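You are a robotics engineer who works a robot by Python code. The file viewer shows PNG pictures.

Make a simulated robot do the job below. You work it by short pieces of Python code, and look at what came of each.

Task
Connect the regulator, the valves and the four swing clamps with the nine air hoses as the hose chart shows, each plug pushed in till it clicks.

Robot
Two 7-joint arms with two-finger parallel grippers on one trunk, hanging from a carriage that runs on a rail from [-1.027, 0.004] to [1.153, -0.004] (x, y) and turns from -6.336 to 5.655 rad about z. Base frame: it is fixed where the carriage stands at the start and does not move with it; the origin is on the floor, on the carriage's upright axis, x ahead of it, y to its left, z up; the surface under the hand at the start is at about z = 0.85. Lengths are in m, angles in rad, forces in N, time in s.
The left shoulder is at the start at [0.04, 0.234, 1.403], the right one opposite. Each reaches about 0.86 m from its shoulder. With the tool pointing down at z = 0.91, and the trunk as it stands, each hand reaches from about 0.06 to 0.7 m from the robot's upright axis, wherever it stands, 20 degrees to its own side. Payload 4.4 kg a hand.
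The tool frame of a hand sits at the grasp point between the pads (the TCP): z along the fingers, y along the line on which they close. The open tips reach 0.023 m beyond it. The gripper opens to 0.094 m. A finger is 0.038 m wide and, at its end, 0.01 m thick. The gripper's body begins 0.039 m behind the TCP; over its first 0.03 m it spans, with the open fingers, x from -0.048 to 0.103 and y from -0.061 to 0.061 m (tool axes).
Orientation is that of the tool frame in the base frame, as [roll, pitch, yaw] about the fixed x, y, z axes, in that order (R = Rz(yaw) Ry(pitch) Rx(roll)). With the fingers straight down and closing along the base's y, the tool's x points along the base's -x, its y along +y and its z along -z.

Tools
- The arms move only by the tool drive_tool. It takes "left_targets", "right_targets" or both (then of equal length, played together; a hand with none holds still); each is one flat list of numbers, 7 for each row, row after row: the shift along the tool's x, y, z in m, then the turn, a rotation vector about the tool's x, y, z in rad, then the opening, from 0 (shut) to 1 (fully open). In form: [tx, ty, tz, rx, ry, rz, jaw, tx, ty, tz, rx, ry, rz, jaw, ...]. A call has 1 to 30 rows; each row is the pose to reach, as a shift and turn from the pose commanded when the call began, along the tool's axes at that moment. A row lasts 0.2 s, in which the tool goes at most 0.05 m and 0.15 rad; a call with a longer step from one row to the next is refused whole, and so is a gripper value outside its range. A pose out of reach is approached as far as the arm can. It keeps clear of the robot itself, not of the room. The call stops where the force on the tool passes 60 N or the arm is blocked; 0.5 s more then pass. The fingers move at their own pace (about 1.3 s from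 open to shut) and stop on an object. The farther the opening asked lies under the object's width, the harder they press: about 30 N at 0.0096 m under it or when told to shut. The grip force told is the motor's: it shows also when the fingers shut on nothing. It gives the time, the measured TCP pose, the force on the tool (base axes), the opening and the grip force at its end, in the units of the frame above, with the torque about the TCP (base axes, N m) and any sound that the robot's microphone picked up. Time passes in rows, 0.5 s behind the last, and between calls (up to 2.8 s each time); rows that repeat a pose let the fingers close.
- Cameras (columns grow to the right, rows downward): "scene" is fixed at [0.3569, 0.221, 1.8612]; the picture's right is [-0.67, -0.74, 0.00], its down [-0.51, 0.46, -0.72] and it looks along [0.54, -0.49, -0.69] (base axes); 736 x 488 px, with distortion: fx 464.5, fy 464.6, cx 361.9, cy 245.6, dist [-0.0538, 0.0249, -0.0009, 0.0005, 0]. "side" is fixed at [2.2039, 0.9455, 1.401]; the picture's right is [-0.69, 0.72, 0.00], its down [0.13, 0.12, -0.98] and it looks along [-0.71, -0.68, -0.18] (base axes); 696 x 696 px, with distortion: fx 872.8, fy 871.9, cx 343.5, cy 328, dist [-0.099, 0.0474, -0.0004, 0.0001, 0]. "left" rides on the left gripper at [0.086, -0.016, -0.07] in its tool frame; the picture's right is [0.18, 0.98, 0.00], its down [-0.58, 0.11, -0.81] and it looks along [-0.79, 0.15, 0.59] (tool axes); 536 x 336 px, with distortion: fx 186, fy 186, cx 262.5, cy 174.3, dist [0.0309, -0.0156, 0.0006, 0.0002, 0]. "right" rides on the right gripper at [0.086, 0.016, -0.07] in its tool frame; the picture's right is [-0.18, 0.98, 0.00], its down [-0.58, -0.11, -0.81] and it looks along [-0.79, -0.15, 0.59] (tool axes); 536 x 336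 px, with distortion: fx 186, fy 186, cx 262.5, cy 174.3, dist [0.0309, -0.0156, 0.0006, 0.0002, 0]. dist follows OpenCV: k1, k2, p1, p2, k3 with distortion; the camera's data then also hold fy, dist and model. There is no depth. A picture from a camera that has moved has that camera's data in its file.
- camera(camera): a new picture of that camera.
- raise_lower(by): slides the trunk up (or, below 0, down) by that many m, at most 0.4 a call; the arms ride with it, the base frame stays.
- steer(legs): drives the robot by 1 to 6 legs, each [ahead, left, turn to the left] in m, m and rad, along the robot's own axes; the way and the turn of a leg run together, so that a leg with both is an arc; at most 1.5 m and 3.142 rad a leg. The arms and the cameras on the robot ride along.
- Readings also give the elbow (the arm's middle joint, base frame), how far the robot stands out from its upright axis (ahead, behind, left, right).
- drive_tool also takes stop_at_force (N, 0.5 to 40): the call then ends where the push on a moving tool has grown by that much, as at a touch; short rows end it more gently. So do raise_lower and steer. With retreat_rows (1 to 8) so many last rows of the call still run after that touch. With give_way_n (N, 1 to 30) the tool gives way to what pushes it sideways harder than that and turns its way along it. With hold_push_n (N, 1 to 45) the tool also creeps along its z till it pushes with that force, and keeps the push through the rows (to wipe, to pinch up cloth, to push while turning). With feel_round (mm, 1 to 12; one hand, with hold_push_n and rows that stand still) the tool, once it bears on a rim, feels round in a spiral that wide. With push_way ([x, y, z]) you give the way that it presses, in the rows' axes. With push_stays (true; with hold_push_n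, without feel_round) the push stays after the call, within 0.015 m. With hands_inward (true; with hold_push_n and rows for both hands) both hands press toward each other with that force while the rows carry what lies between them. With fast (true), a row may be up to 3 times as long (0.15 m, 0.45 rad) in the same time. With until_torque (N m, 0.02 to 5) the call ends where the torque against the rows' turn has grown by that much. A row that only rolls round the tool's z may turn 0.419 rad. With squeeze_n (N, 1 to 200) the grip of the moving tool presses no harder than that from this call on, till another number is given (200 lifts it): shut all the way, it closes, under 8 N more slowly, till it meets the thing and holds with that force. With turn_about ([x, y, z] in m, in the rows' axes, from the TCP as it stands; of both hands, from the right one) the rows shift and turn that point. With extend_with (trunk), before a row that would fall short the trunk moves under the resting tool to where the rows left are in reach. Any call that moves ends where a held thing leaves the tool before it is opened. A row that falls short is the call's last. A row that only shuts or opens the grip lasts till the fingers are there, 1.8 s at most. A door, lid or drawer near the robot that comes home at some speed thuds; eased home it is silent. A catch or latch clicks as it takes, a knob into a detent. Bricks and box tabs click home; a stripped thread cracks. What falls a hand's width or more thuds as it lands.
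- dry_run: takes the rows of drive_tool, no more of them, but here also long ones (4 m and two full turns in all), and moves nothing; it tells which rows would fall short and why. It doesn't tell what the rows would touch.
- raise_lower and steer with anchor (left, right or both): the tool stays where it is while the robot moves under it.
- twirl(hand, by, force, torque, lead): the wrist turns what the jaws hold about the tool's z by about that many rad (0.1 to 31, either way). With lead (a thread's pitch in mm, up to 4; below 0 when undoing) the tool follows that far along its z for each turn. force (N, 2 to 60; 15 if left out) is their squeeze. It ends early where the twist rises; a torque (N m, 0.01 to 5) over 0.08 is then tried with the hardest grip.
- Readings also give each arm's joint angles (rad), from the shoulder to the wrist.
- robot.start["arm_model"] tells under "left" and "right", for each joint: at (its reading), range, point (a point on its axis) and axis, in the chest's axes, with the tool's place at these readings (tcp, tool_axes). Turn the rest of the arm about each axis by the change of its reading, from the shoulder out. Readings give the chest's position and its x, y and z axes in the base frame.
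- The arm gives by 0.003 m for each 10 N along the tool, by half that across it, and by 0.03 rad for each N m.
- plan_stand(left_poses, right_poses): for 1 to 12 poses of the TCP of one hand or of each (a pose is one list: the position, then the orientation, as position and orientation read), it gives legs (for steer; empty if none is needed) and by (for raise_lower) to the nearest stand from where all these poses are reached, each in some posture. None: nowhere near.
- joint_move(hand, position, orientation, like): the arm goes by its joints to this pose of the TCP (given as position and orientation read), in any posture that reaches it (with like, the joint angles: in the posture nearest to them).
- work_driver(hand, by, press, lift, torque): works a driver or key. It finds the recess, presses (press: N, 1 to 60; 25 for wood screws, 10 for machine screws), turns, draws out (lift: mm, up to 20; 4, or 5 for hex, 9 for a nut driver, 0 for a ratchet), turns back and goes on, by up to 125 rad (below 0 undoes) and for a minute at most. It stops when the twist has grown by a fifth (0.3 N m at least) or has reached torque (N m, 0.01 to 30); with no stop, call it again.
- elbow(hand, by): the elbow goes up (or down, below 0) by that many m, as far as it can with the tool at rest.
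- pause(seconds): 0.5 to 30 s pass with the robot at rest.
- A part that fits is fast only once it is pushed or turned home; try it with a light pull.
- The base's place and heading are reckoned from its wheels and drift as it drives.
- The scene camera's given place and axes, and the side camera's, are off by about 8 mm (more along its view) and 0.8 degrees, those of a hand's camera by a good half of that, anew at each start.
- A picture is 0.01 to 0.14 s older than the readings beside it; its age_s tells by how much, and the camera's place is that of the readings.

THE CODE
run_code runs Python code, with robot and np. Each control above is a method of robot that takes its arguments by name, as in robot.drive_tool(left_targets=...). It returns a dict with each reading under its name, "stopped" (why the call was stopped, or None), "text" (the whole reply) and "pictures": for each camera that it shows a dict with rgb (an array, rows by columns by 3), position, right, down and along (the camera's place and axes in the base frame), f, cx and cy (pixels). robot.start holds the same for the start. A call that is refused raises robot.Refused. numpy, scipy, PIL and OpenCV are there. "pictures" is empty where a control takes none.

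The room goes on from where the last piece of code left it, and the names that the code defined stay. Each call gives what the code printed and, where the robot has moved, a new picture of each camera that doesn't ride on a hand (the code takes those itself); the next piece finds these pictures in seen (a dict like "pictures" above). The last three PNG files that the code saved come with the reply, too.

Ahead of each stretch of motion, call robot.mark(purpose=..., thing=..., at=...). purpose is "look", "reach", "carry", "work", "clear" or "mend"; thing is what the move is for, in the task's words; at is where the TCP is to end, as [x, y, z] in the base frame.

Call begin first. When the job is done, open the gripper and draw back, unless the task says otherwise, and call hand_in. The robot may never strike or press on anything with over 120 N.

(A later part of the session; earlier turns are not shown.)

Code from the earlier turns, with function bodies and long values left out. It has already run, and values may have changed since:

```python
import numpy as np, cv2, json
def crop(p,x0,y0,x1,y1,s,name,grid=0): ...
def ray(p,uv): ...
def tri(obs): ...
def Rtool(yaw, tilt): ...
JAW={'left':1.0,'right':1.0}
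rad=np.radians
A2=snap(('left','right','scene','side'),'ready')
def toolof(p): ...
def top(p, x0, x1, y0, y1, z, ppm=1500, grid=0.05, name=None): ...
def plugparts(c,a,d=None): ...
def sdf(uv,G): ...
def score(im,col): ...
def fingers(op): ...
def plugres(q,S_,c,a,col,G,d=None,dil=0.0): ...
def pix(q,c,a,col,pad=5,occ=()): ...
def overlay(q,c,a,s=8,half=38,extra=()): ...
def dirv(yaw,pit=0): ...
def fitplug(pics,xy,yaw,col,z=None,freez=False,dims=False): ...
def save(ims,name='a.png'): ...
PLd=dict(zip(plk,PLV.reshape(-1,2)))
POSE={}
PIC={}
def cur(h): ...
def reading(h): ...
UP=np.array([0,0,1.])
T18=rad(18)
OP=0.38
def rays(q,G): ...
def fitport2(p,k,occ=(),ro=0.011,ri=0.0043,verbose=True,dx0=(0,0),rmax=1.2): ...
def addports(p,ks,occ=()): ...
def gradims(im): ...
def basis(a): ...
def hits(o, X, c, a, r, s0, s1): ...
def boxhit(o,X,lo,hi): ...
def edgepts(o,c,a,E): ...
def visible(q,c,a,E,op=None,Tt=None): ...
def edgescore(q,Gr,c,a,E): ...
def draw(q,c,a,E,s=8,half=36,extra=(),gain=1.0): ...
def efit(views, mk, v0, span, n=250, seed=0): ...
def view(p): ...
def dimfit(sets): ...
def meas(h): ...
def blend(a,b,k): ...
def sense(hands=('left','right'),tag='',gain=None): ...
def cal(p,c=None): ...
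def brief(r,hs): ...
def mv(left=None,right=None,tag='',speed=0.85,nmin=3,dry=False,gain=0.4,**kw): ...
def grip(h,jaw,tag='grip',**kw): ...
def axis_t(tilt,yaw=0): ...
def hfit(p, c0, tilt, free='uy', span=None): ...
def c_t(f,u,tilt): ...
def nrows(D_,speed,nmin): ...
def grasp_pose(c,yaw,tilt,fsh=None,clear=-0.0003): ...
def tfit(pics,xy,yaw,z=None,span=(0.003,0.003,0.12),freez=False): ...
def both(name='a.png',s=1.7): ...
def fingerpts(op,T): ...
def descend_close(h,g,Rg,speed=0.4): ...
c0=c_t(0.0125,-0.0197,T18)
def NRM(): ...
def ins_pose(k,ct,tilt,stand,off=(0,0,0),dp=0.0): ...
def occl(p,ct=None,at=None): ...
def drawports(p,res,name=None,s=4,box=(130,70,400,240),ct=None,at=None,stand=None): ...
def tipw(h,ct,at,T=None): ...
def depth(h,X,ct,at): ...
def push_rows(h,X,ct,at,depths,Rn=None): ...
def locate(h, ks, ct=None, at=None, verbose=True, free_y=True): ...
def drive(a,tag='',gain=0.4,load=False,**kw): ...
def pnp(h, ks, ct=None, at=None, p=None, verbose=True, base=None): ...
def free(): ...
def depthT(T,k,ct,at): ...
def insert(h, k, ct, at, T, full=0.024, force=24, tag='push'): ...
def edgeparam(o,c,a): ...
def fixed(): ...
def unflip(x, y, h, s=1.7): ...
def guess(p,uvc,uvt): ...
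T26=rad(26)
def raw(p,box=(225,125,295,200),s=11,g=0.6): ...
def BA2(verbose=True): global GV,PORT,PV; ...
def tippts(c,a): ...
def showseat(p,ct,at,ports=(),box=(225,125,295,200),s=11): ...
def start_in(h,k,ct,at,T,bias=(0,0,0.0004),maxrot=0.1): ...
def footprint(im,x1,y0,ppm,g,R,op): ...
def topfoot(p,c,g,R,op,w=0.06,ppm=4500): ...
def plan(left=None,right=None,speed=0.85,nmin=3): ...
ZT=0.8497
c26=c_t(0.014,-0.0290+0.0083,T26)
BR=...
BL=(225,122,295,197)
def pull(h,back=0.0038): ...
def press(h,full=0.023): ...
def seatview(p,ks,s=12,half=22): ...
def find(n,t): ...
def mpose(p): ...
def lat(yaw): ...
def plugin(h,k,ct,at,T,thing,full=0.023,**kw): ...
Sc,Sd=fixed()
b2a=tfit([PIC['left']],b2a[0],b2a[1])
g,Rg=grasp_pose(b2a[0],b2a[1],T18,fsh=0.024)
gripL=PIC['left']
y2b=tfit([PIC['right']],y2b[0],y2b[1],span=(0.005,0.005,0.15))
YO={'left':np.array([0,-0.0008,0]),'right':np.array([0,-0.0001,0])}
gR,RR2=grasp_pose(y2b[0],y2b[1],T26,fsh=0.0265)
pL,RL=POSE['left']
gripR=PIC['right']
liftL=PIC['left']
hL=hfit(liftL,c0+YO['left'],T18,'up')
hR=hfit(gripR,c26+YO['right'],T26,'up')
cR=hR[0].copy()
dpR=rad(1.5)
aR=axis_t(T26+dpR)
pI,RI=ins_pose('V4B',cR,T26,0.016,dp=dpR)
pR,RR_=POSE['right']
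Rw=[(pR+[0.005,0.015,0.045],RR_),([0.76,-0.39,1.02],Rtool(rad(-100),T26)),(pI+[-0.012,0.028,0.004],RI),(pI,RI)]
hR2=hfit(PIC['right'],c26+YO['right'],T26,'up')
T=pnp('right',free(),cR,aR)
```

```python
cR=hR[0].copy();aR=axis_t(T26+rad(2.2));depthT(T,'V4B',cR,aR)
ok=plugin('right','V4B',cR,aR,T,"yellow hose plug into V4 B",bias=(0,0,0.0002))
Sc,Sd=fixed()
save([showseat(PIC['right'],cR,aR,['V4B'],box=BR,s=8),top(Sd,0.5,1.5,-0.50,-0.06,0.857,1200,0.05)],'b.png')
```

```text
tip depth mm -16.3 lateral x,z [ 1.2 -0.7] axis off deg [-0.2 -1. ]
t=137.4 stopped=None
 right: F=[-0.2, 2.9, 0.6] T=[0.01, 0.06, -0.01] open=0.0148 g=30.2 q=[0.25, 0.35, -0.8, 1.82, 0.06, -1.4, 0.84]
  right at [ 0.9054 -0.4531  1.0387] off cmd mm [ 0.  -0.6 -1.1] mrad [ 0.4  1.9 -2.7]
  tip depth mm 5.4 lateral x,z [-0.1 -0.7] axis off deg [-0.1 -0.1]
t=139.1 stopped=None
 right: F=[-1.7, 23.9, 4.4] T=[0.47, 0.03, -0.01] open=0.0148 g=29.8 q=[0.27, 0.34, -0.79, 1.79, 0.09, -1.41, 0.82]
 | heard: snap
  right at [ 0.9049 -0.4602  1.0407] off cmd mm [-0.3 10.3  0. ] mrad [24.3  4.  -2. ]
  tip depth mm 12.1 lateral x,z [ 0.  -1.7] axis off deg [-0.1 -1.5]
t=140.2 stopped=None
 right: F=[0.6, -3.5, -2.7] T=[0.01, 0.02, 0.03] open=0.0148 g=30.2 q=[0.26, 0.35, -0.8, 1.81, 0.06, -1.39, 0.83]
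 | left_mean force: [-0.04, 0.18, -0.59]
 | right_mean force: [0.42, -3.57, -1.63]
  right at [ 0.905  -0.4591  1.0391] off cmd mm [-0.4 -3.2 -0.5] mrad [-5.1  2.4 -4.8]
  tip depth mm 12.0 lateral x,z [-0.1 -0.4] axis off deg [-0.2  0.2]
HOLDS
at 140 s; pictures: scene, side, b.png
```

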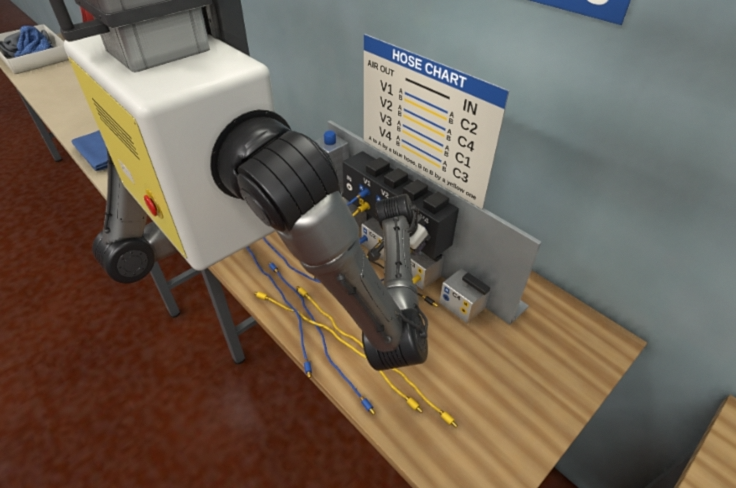

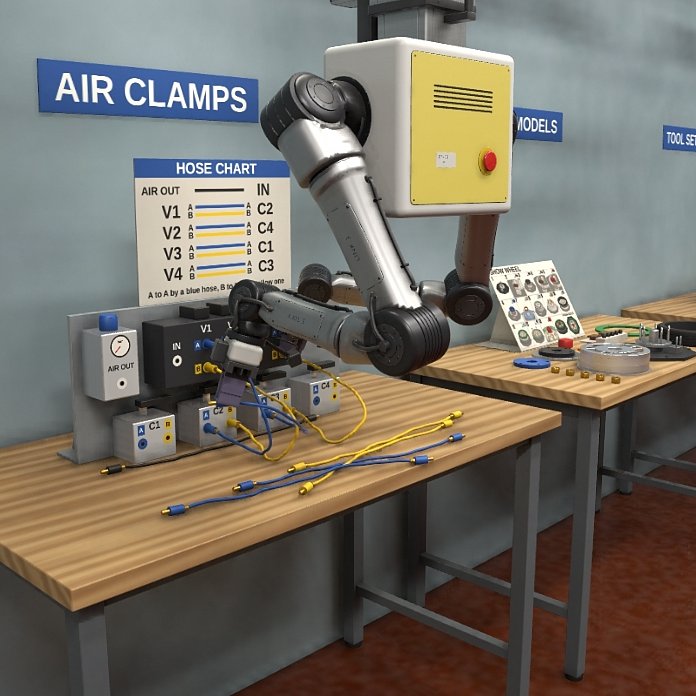

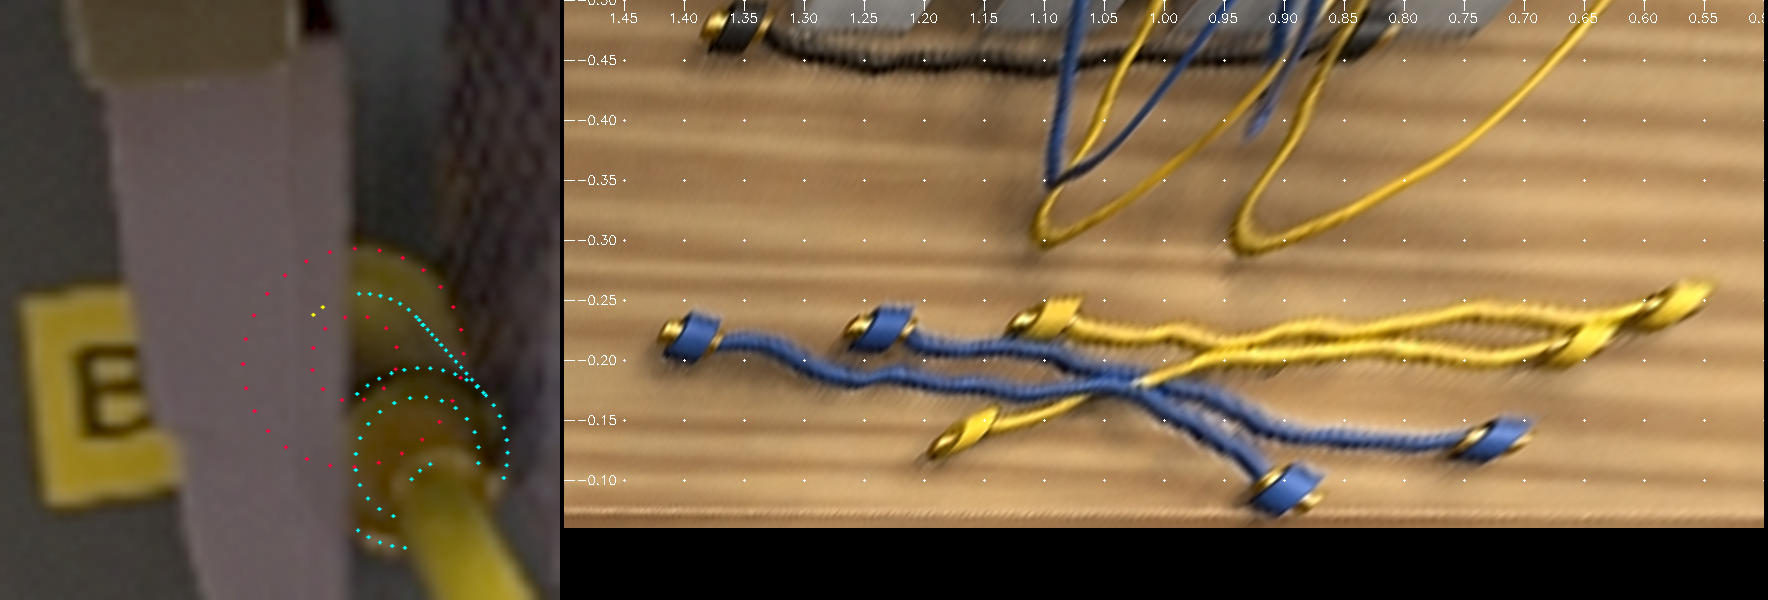

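```python
y3b=tfit([Sc],PLd['y3b'],rad(179),span=(0.005,0.005,0.2))
gR,RR2=grasp_pose(y3b[0],y3b[1],T18)
cL=c_t(0.012,-0.0200,T18)+YO['left'];aL=axis_t(T18)
pI,RI=ins_pose('V4A',cL,T18,0.017)
pR,RR_=POSE['right'];JAW['right']=0.33;DELAY={'right':1,'left':4}
Rw=[(pR+[0,0.022,0.04],RR_),([0.76,-0.37,1.07],Rtool(rad(-120),rad(22))),(gR+[0.012,-0.015,0.085],Rtool(rad(-172),T18)),(gR+UP*0.045,RR2)]
Lw=[([1.13,-0.27,1.14],Rtool(rad(-70),rad(22))),([0.96,-0.36,1.125],Rtool(rad(-92),rad(20))),(pI+[0.005,0.022,0.006],RI),(pI,RI)]
r=mv(left=Lw,right=Rw,dry=True)
if 'every row' in r['text']:
    robot.mark(purpose="carry",thing="blue hose plug to V4 A",at=list(map(float,pI)))
    mv(left=Lw,right=Rw,tag='stand',speed={'left':0.7,'right':0.85},gain=0.7);DELAY={}
    hL2=hfit(PIC['left'],cL,T18,'up')
    T=pnp('left',free(),cL,aL);depthT(T,'V4A',*hL2[:2])
    save([showseat(gripL,cL,aL,box=BL,s=8),showseat(PIC['left'],*hL2[:2],['V4A'],box=BL,s=8),raw(PIC['left'],BL,8)],'b.png');both()
    preR=PIC['right'];preRpose=POSE['right']
```

```text
plug [ 0.5825 -0.243   0.8577] yaw 173.4 score 0.535
20 rows: every row is in reach
t=146.2 stopped=None
 left: F=[-0.8, -0.4, 0.6] T=[-0.03, -0.02, 0.0] open=0.0146 g=30.0 q=[0.37, -0.17, -0.88, 1.54, -0.06, -1.7, 0.9]
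 right: F=[-0.3, -0.5, 0.0] T=[0.0, 0.0, -0.01] open=0.0309 g=0.0 q=[-0.38, 0.41, -0.0, 1.76, 0.08, -1.43, 1.8]
  left at [ 0.9065 -0.4336  1.0892] off cmd mm [ 0.4 -0.3  0.4] mrad [-1.   1.2 -1.5]
  right at [ 0.5944 -0.2464  0.9211] off cmd mm [-0.2 -2.  -1. ] mrad [-1.9  0.5  1.6]
 in hand {'u': -1.2, 'p': 2.93} score 0.498
 pnp mm [-0.41 -1.12 -0.7 ] mrad [-1.3  1.3  1. ] | C1A:[0.1 0.1] C1B:[-0.1 -0. ] V2A:[-0.1 -0.1] V2B:[ 0. -0.] V3A:[-0.  0.] V3B:[ 0.1 -0. ] V4A:[ 0.5 -0.2] C4A:[-0.1  0.1]
  tip depth mm -15.6 lateral x,z [-0.1  0. ] axis off deg [-0.   3.1]
at 146 s; pictures: scene, side, b.png, a.png
```

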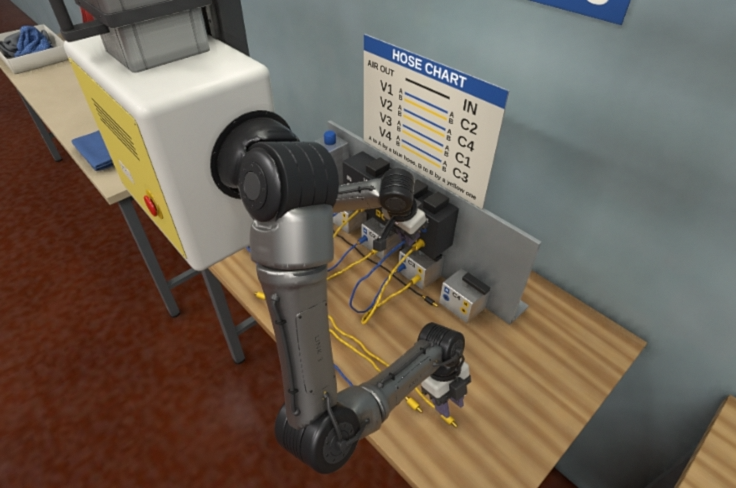

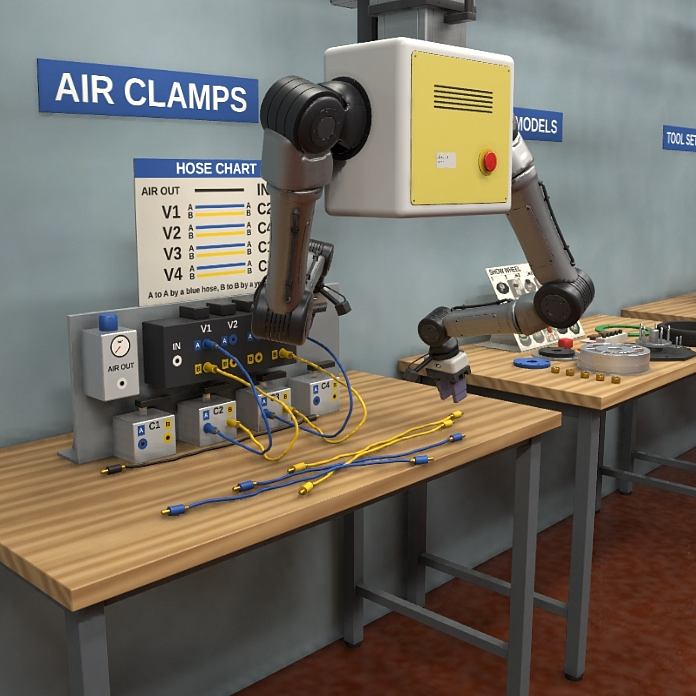

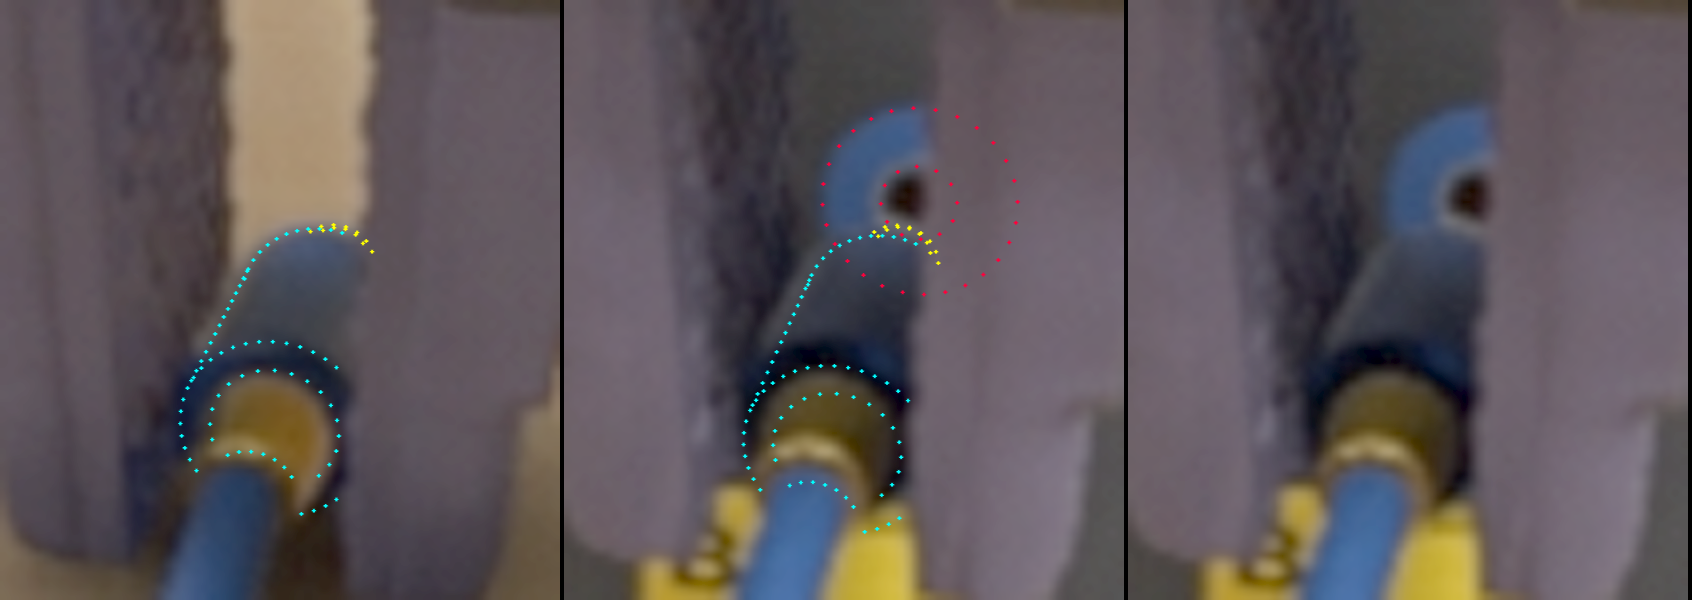

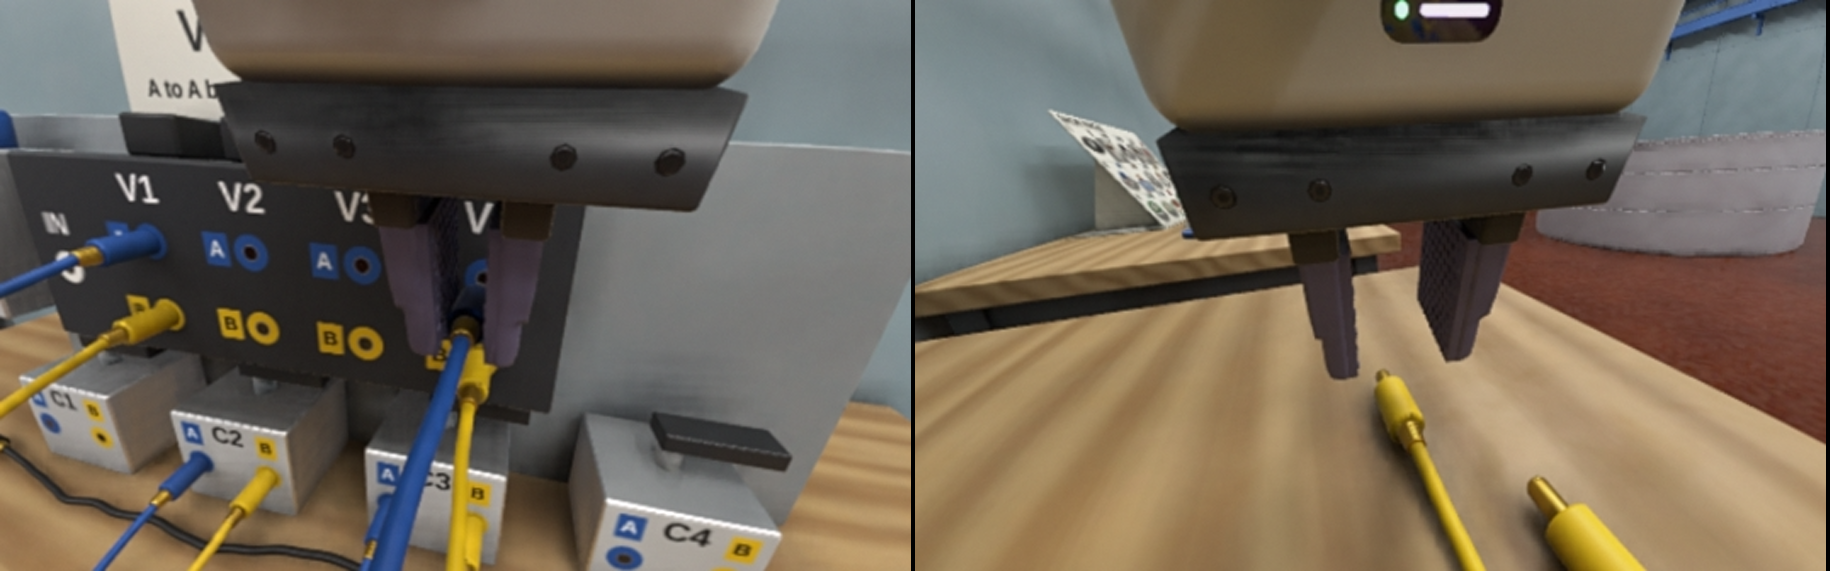

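```python
aL=axis_t(T18+rad(0.6));cL=c_t(0.012,-0.0201,T18)+YO['left'];depthT(T,'V4A',cL,aL)
ok=plugin('left','V4A',cL,aL,T,"blue hose plug into V4 A",bias=(0,0,0.0003))
POSE['right']=preR['pose']=blend(preRpose,toolof(preR),0.3)
y3b=tfit([preR],y3b[0],rad(178),span=(0.004,0.004,0.15))
k1=tfit([A2['left'],Sd],(1.3512,-0.484),rad(-6),span=(0.004,0.004,0.15));k1n=tfit([liftL],k1[0],k1[1],span=(0.005,0.005,0.15))
save([showseat(PIC['left'],cL,aL,['V4A'],box=BL,s=8)]+y3b[2]+k1n[2],'b.png')
```

```text
tip depth mm -15.5 lateral x,z [-0.1 -0.6] axis off deg [-0.  -0.5]
t=148.2 stopped=None
 left: F=[-2.2, 1.4, -1.0] T=[0.08, 0.04, -0.08] open=0.0146 g=30.5 q=[0.41, -0.18, -0.87, 1.48, -0.05, -1.68, 0.88]
  left at [ 0.9065 -0.4531  1.088 ] off cmd mm [ 0.4  2.  -1.1] mrad [ 5.6 -4.5 -5. ]
  tip depth mm 3.3 lateral x,z [-0.3 -0.5] axis off deg [-0.2 -0.3]
t=149.5 stopped=None
 left: F=[1.1, 19.0, 2.6] T=[0.14, -0.01, 0.08] open=0.0146 g=29.9 q=[0.44, -0.19, -0.85, 1.44, -0.04, -1.67, 0.87]
 | heard: snap
  left at [ 0.906 -0.464  1.089] off cmd mm [-0.   9.1 -0.9] mrad [17.3 -8.4 -2.2]
  tip depth mm 14.5 lateral x,z [-0.3 -0.7] axis off deg [-0. -1.]
t=150.5 stopped=None
 left: F=[-2.0, -8.1, -3.0] T=[-0.07, 0.07, -0.12] open=0.0146 g=30.3 q=[0.42, -0.18, -0.86, 1.46, -0.05, -1.66, 0.87]
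 | left_mean force: [-2.23, -7.55, -3.55]
 | right_mean force: [-0.27, 0.37, -0.24]
  left at [ 0.9059 -0.4641  1.0886] off cmd mm [-0.2 -3.2 -0.2] mrad [-2.5 -5.4 -2.8]
  tip depth mm 14.4 lateral x,z [-0.3 -0.4] axis off deg [-0.1  0.1]
HOLDS
plug [ 0.5838 -0.243   0.8577] yaw 176.7 score 0.626
plug [ 1.3515 -0.4837  0.8577] yaw -5.7 score 0.543
plug [ 1.3539 -0.4767  0.8577] yaw -4.8 score 0.619
at 151 s; pictures: scene, side, b.png
```

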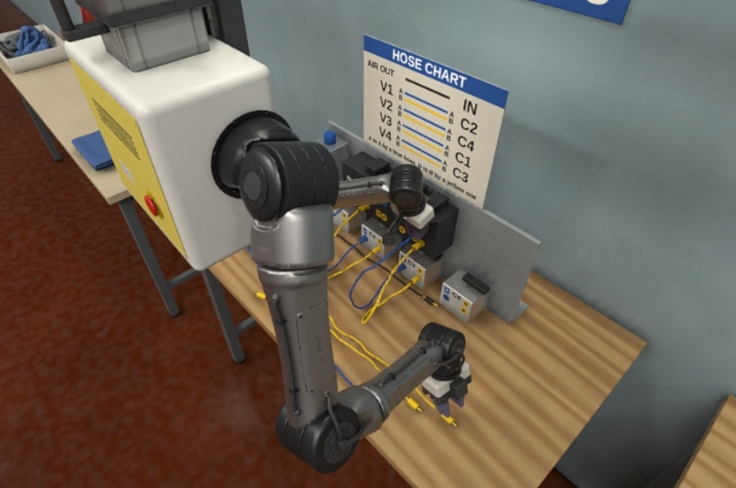

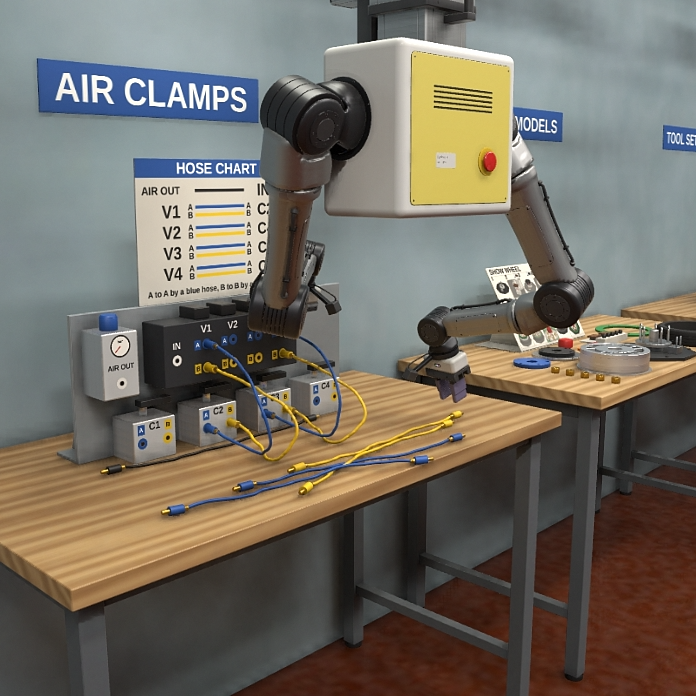

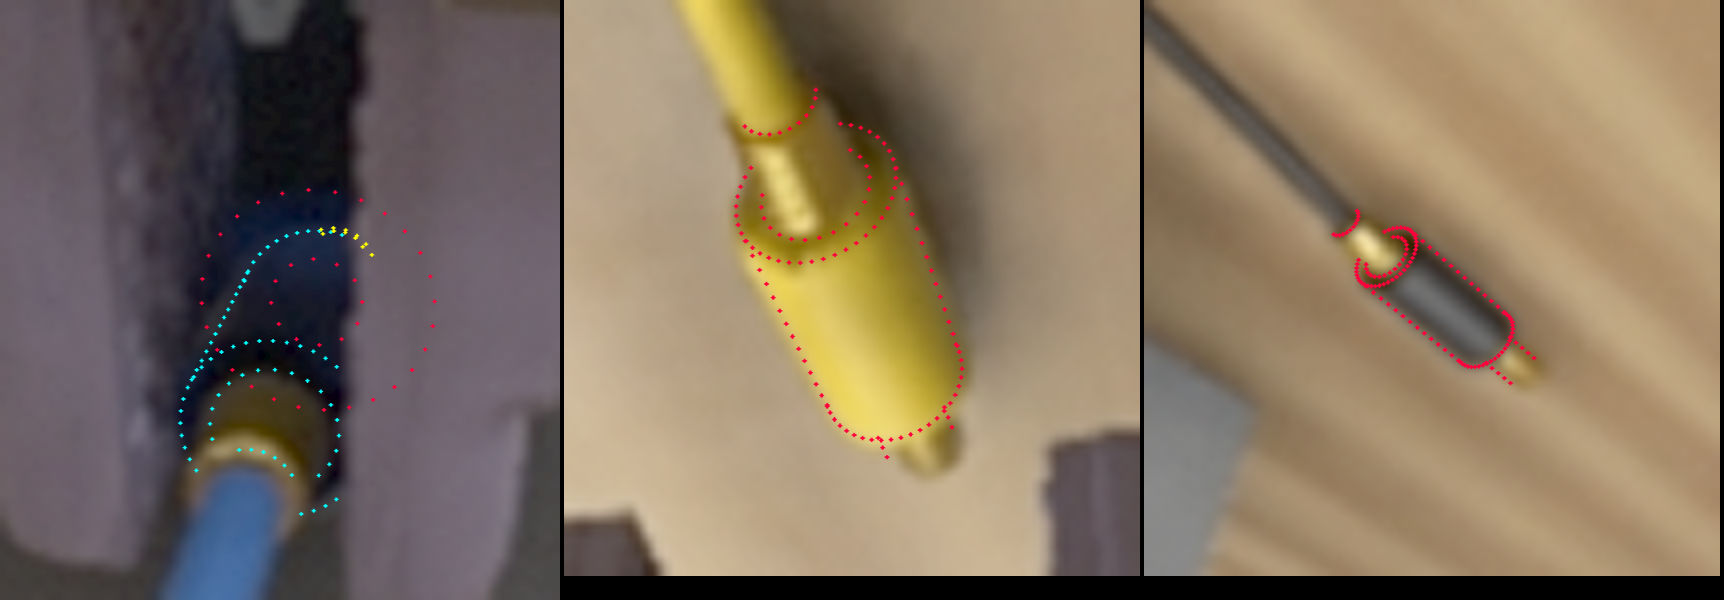

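```python
T30=rad(30)
gR,RR2=grasp_pose(y3b[0],y3b[1],T18,fsh=0.0247)
kyaw=k1n[1]-np.pi
gk,Rk=grasp_pose(k1n[0],kyaw,T30,fsh=0.016)
pL,RL=POSE['left'];JAW['left']=OP;DELAY={'left':1};CLOSE={'right'}
Lw=[(pL+[0,0.025,0.04],RL),([1.17,-0.37,1.145],Rtool(rad(-105),rad(24))),([1.42,-0.40,1.04],Rtool(rad(-155),T30)),(gk+[0.062,0.008,0.06],Rtool(kyaw+rad(4),T30)),(gk+[0.045,0,0.034],Rk)]
r=mv(left=Lw,right=[(gR,RR2)],dry=True,speed={'left':0.85,'right':0.35})
if 'every row' in r['text']:
    robot.mark(purpose="reach",thing="black hose, and yellow hose for V2 B - C4 B",at=list(map(float,gk)))
    mv(left=Lw,right=[(gR,RR2)],speed={'left':0.85,'right':0.35},tag='pre/grip',gain=0.7);DELAY={};CLOSE=set()
    gripR=PIC['right'];hR=hfit(gripR,c0+YO['right'],T18,'up')
    k1n=tfit([PIC['left']],k1n[0],k1n[1],span=(0.005,0.004,0.12))
    save([showseat(gripR,*hR[:2],box=BR,s=8),raw(gripR,BR,8)]+k1n[2],'b.png');both()
```

```text
27 rows: every row is in reach
t=157.2 stopped=None
 left: F=[-0.7, 0.1, -0.3] T=[-0.01, 0.0, -0.01] open=0.0357 g=0.0 q=[0.44, 0.65, -0.69, 0.86, 1.48, -1.18, -1.9]
 right: F=[0.2, 0.5, 0.3] T=[-0.03, 0.02, -0.04] open=0.0147 g=29.7 q=[-0.35, 0.39, -0.05, 1.62, 0.04, -1.29, 1.77]
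  left at [ 1.4019 -0.4732  0.9126] off cmd mm [ 0.   3.8 -0.2] mrad [ 3.6 -0.6  0.6]
  right at [ 0.5943 -0.2437  0.8785] off cmd mm [-1.2 -0.   1.3] mrad [1.5 0.1 2.3]
 in hand {'u': -2.07, 'p': -1.46} score 0.592
plug [ 1.3597 -0.4776  0.8577] yaw -4.6 score 0.643
at 157 s; pictures: scene, side, b.png, a.png
```

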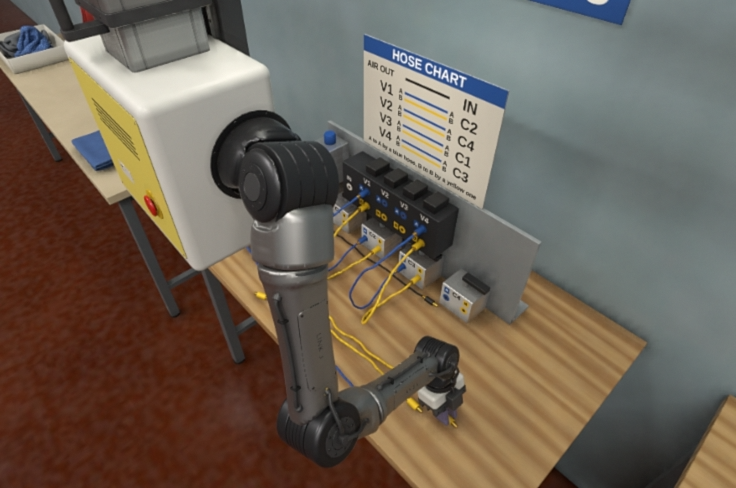

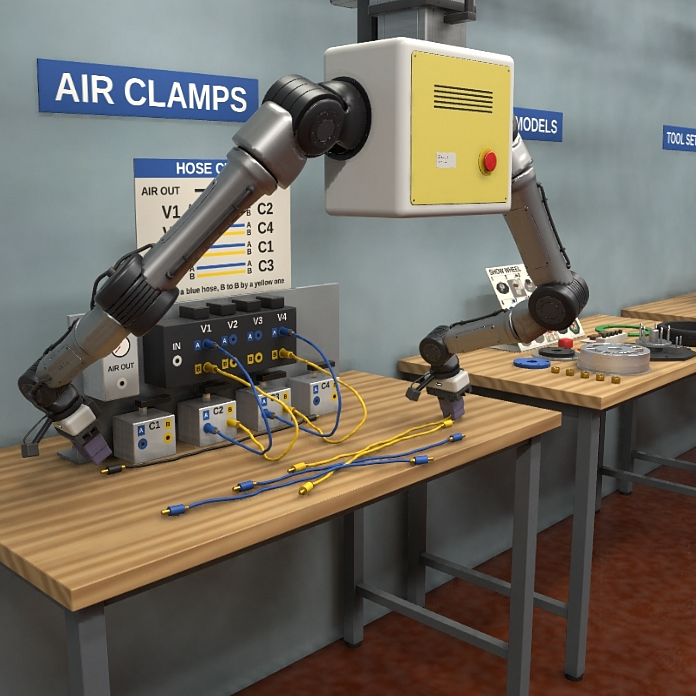

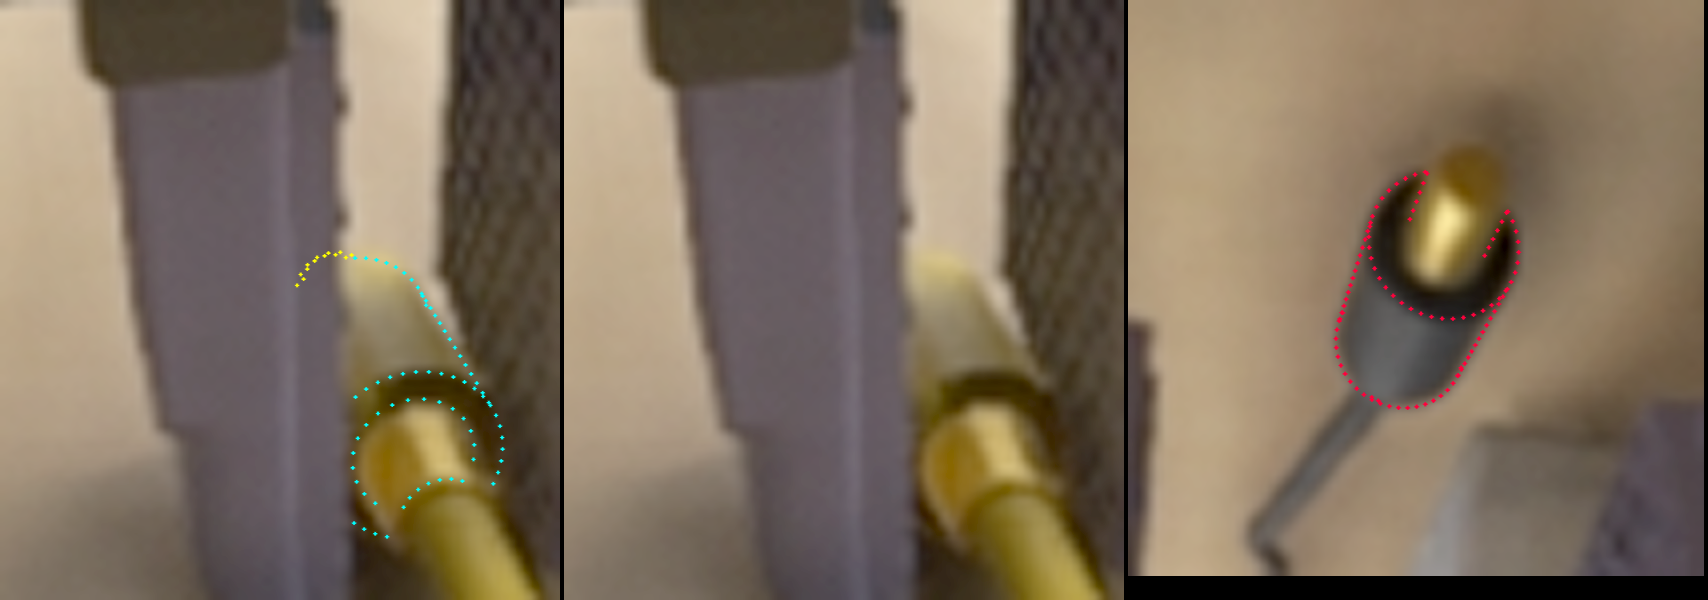

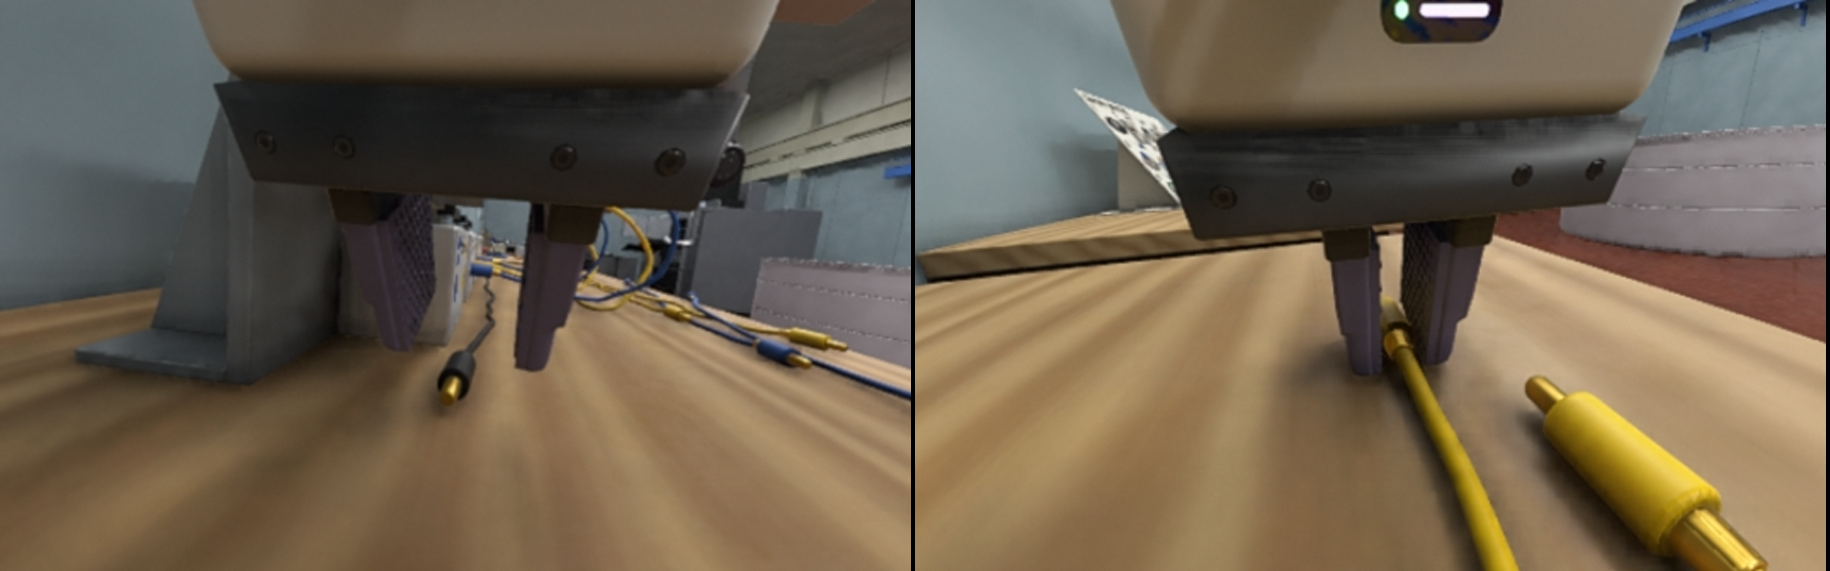

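```python
Sc,Sd=fixed()
def onx(p,uv,x):
    o,d=ray(p,uv);return o+d*(x-o[0])/d[0]
qd,qs,ql=cal(Sd),cal(Sc),cal(PIC['left'])
for nm,pts,x in(('V1A',[(240,365),(262,400),(271,440),(262,454),(235,443)],1.115),('V1B',[(245,382),(280,403),(296,430),(275,461),(255,441)],1.09),('V4A',[(315,343),(343,370),(351,405),(335,436),(300,425)],0.93),('V4B',[(325,366),(352,390),(365,413),(335,443),(310,422)],0.9)):
    print(nm,[np.round(onx(qd,u,x)[1:],3).tolist() for u in pts])
print(tri([(qd,(360,428)),(qs,(364,322))]),tri([(qd,(351,405)),(qs,(351,300))]))
crop(Sc,290,190,450,380,5,'a.png',20);crop(Sd,190,320,400,500,5,'b.png',20)
```

```text
V1A [[-0.381, 1.039], [-0.316, 0.979], [-0.291, 0.902], [-0.319, 0.868], [-0.403, 0.872]]
V1B [[-0.397, 0.997], [-0.291, 0.972], [-0.246, 0.927], [-0.309, 0.85], [-0.37, 0.878]]
V4A [[-0.357, 1.061], [-0.275, 1.015], [-0.252, 0.945], [-0.299, 0.869], [-0.406, 0.872]]
V4B [[-0.358, 1.007], [-0.278, 0.967], [-0.24, 0.924], [-0.328, 0.841], [-0.406, 0.872]]
(array([ 0.8878, -0.2694,  0.8857]), [0.0033014946270075586, 0.0033014946270075976]) (array([ 0.9263, -0.2602,  0.9458]), [0.004375150352666836, 0.004375150352666869])
at 157 s; pictures: a.png, b.png
```

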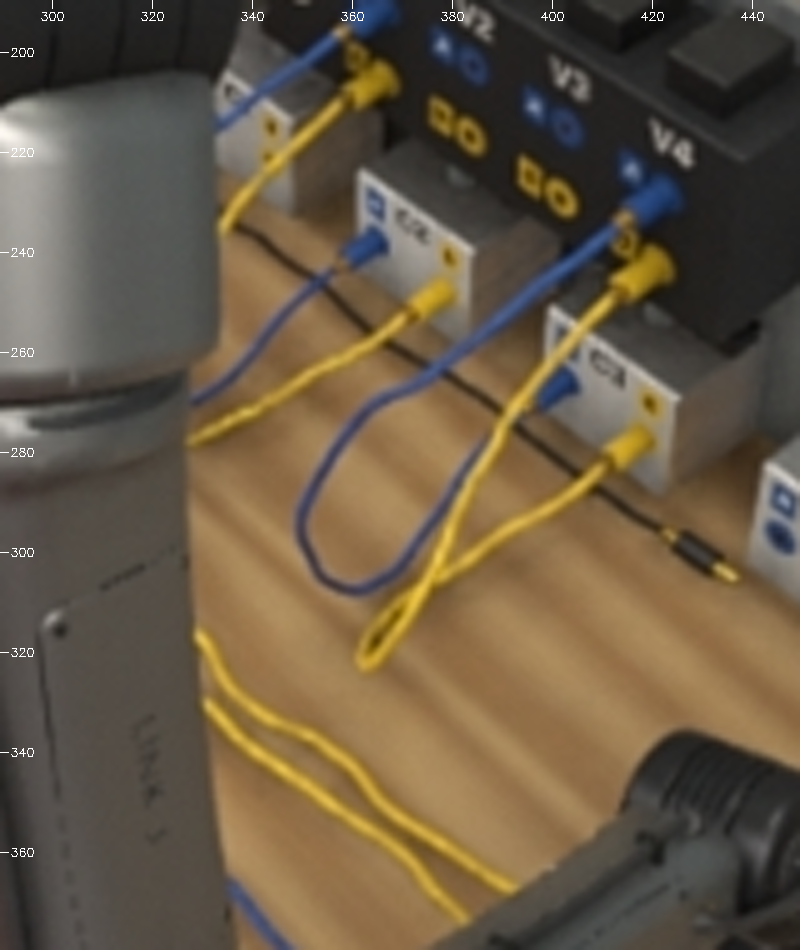

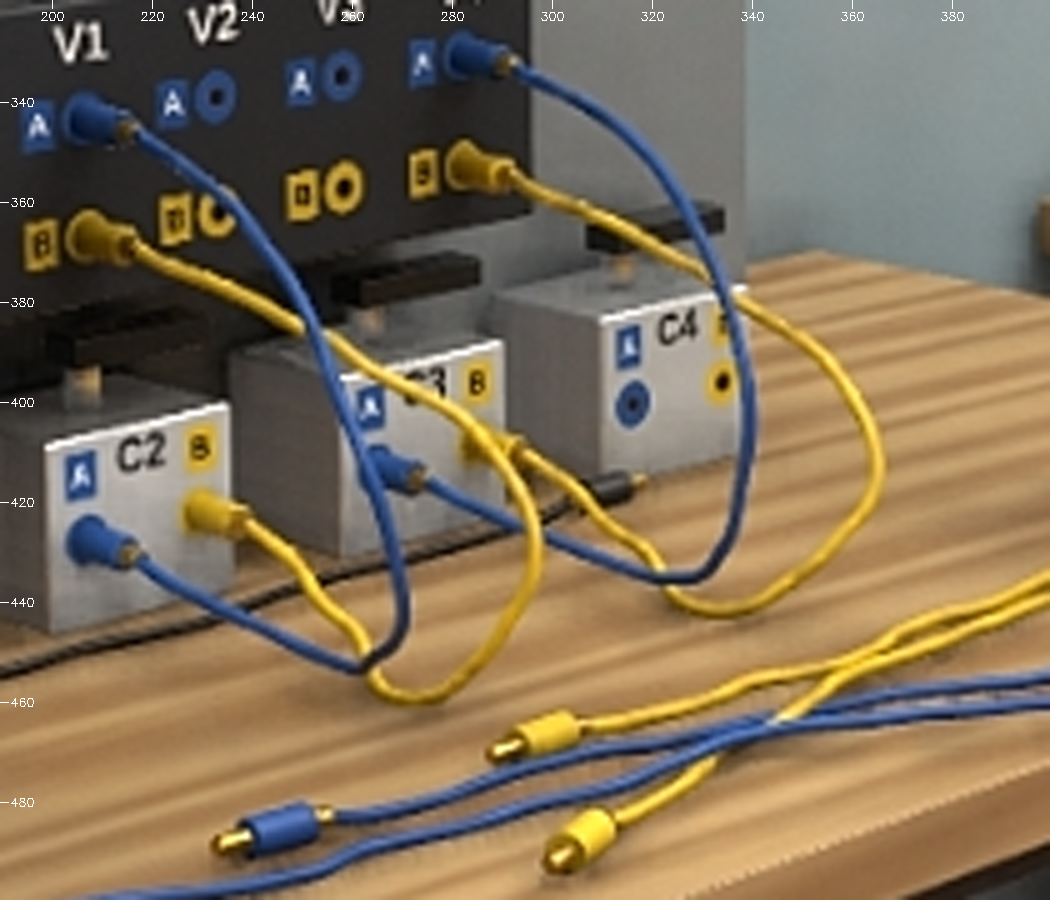

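```python
import inspect
both('a.png')
Sc,Sd=fixed()
```

```text
at 157 s; pictures: a.png
```

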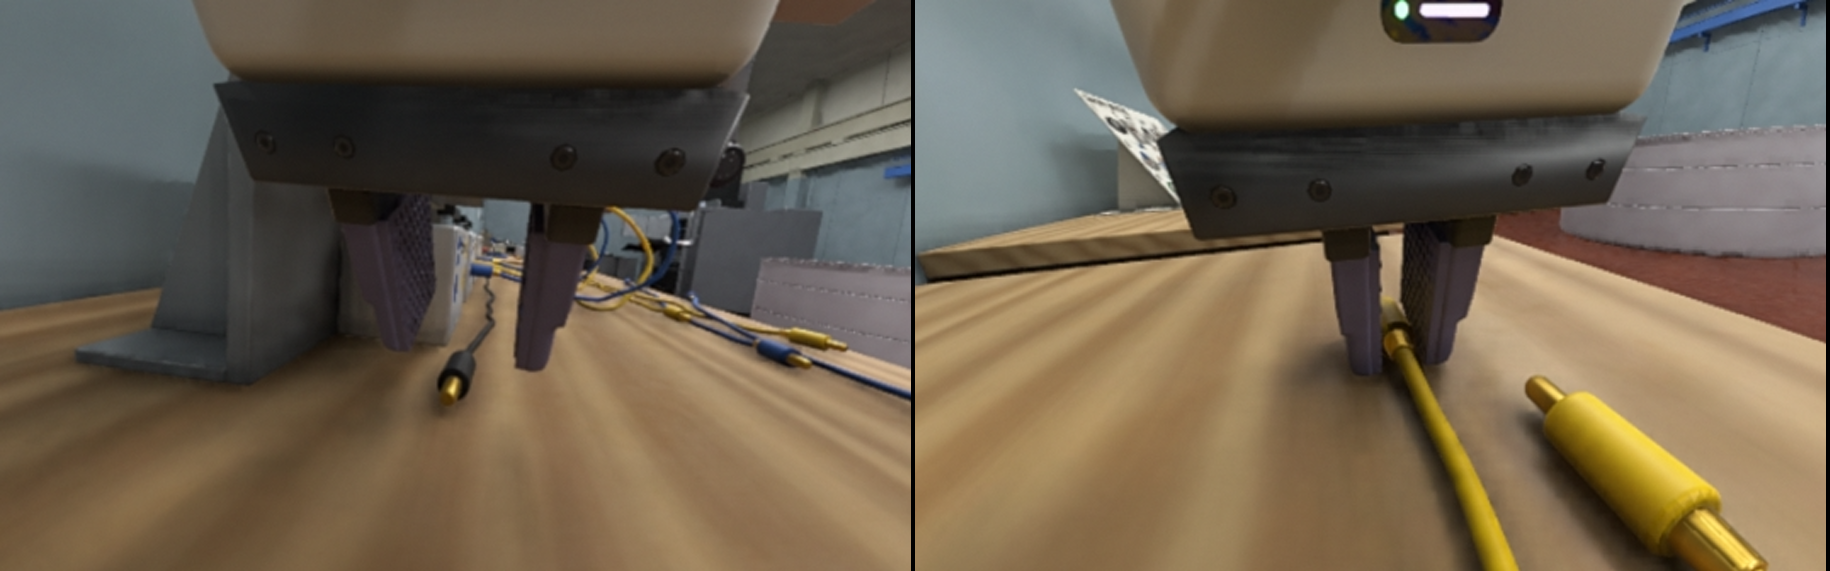

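```python
save([cv2.resize(Sc['rgb'],None,fx=2.2,fy=2.2,interpolation=cv2.INTER_CUBIC)],'a.png')
top(Sc,0.40,1.68,-0.62,-0.04,ZT+0.006,1400,0.05,'b.png')
save([cv2.resize(Sd['rgb'],None,fx=1.5,fy=1.5,interpolation=cv2.INTER_CUBIC)],'c.png')
```

```text
at 157 s; pictures: a.png, b.png, c.png
```

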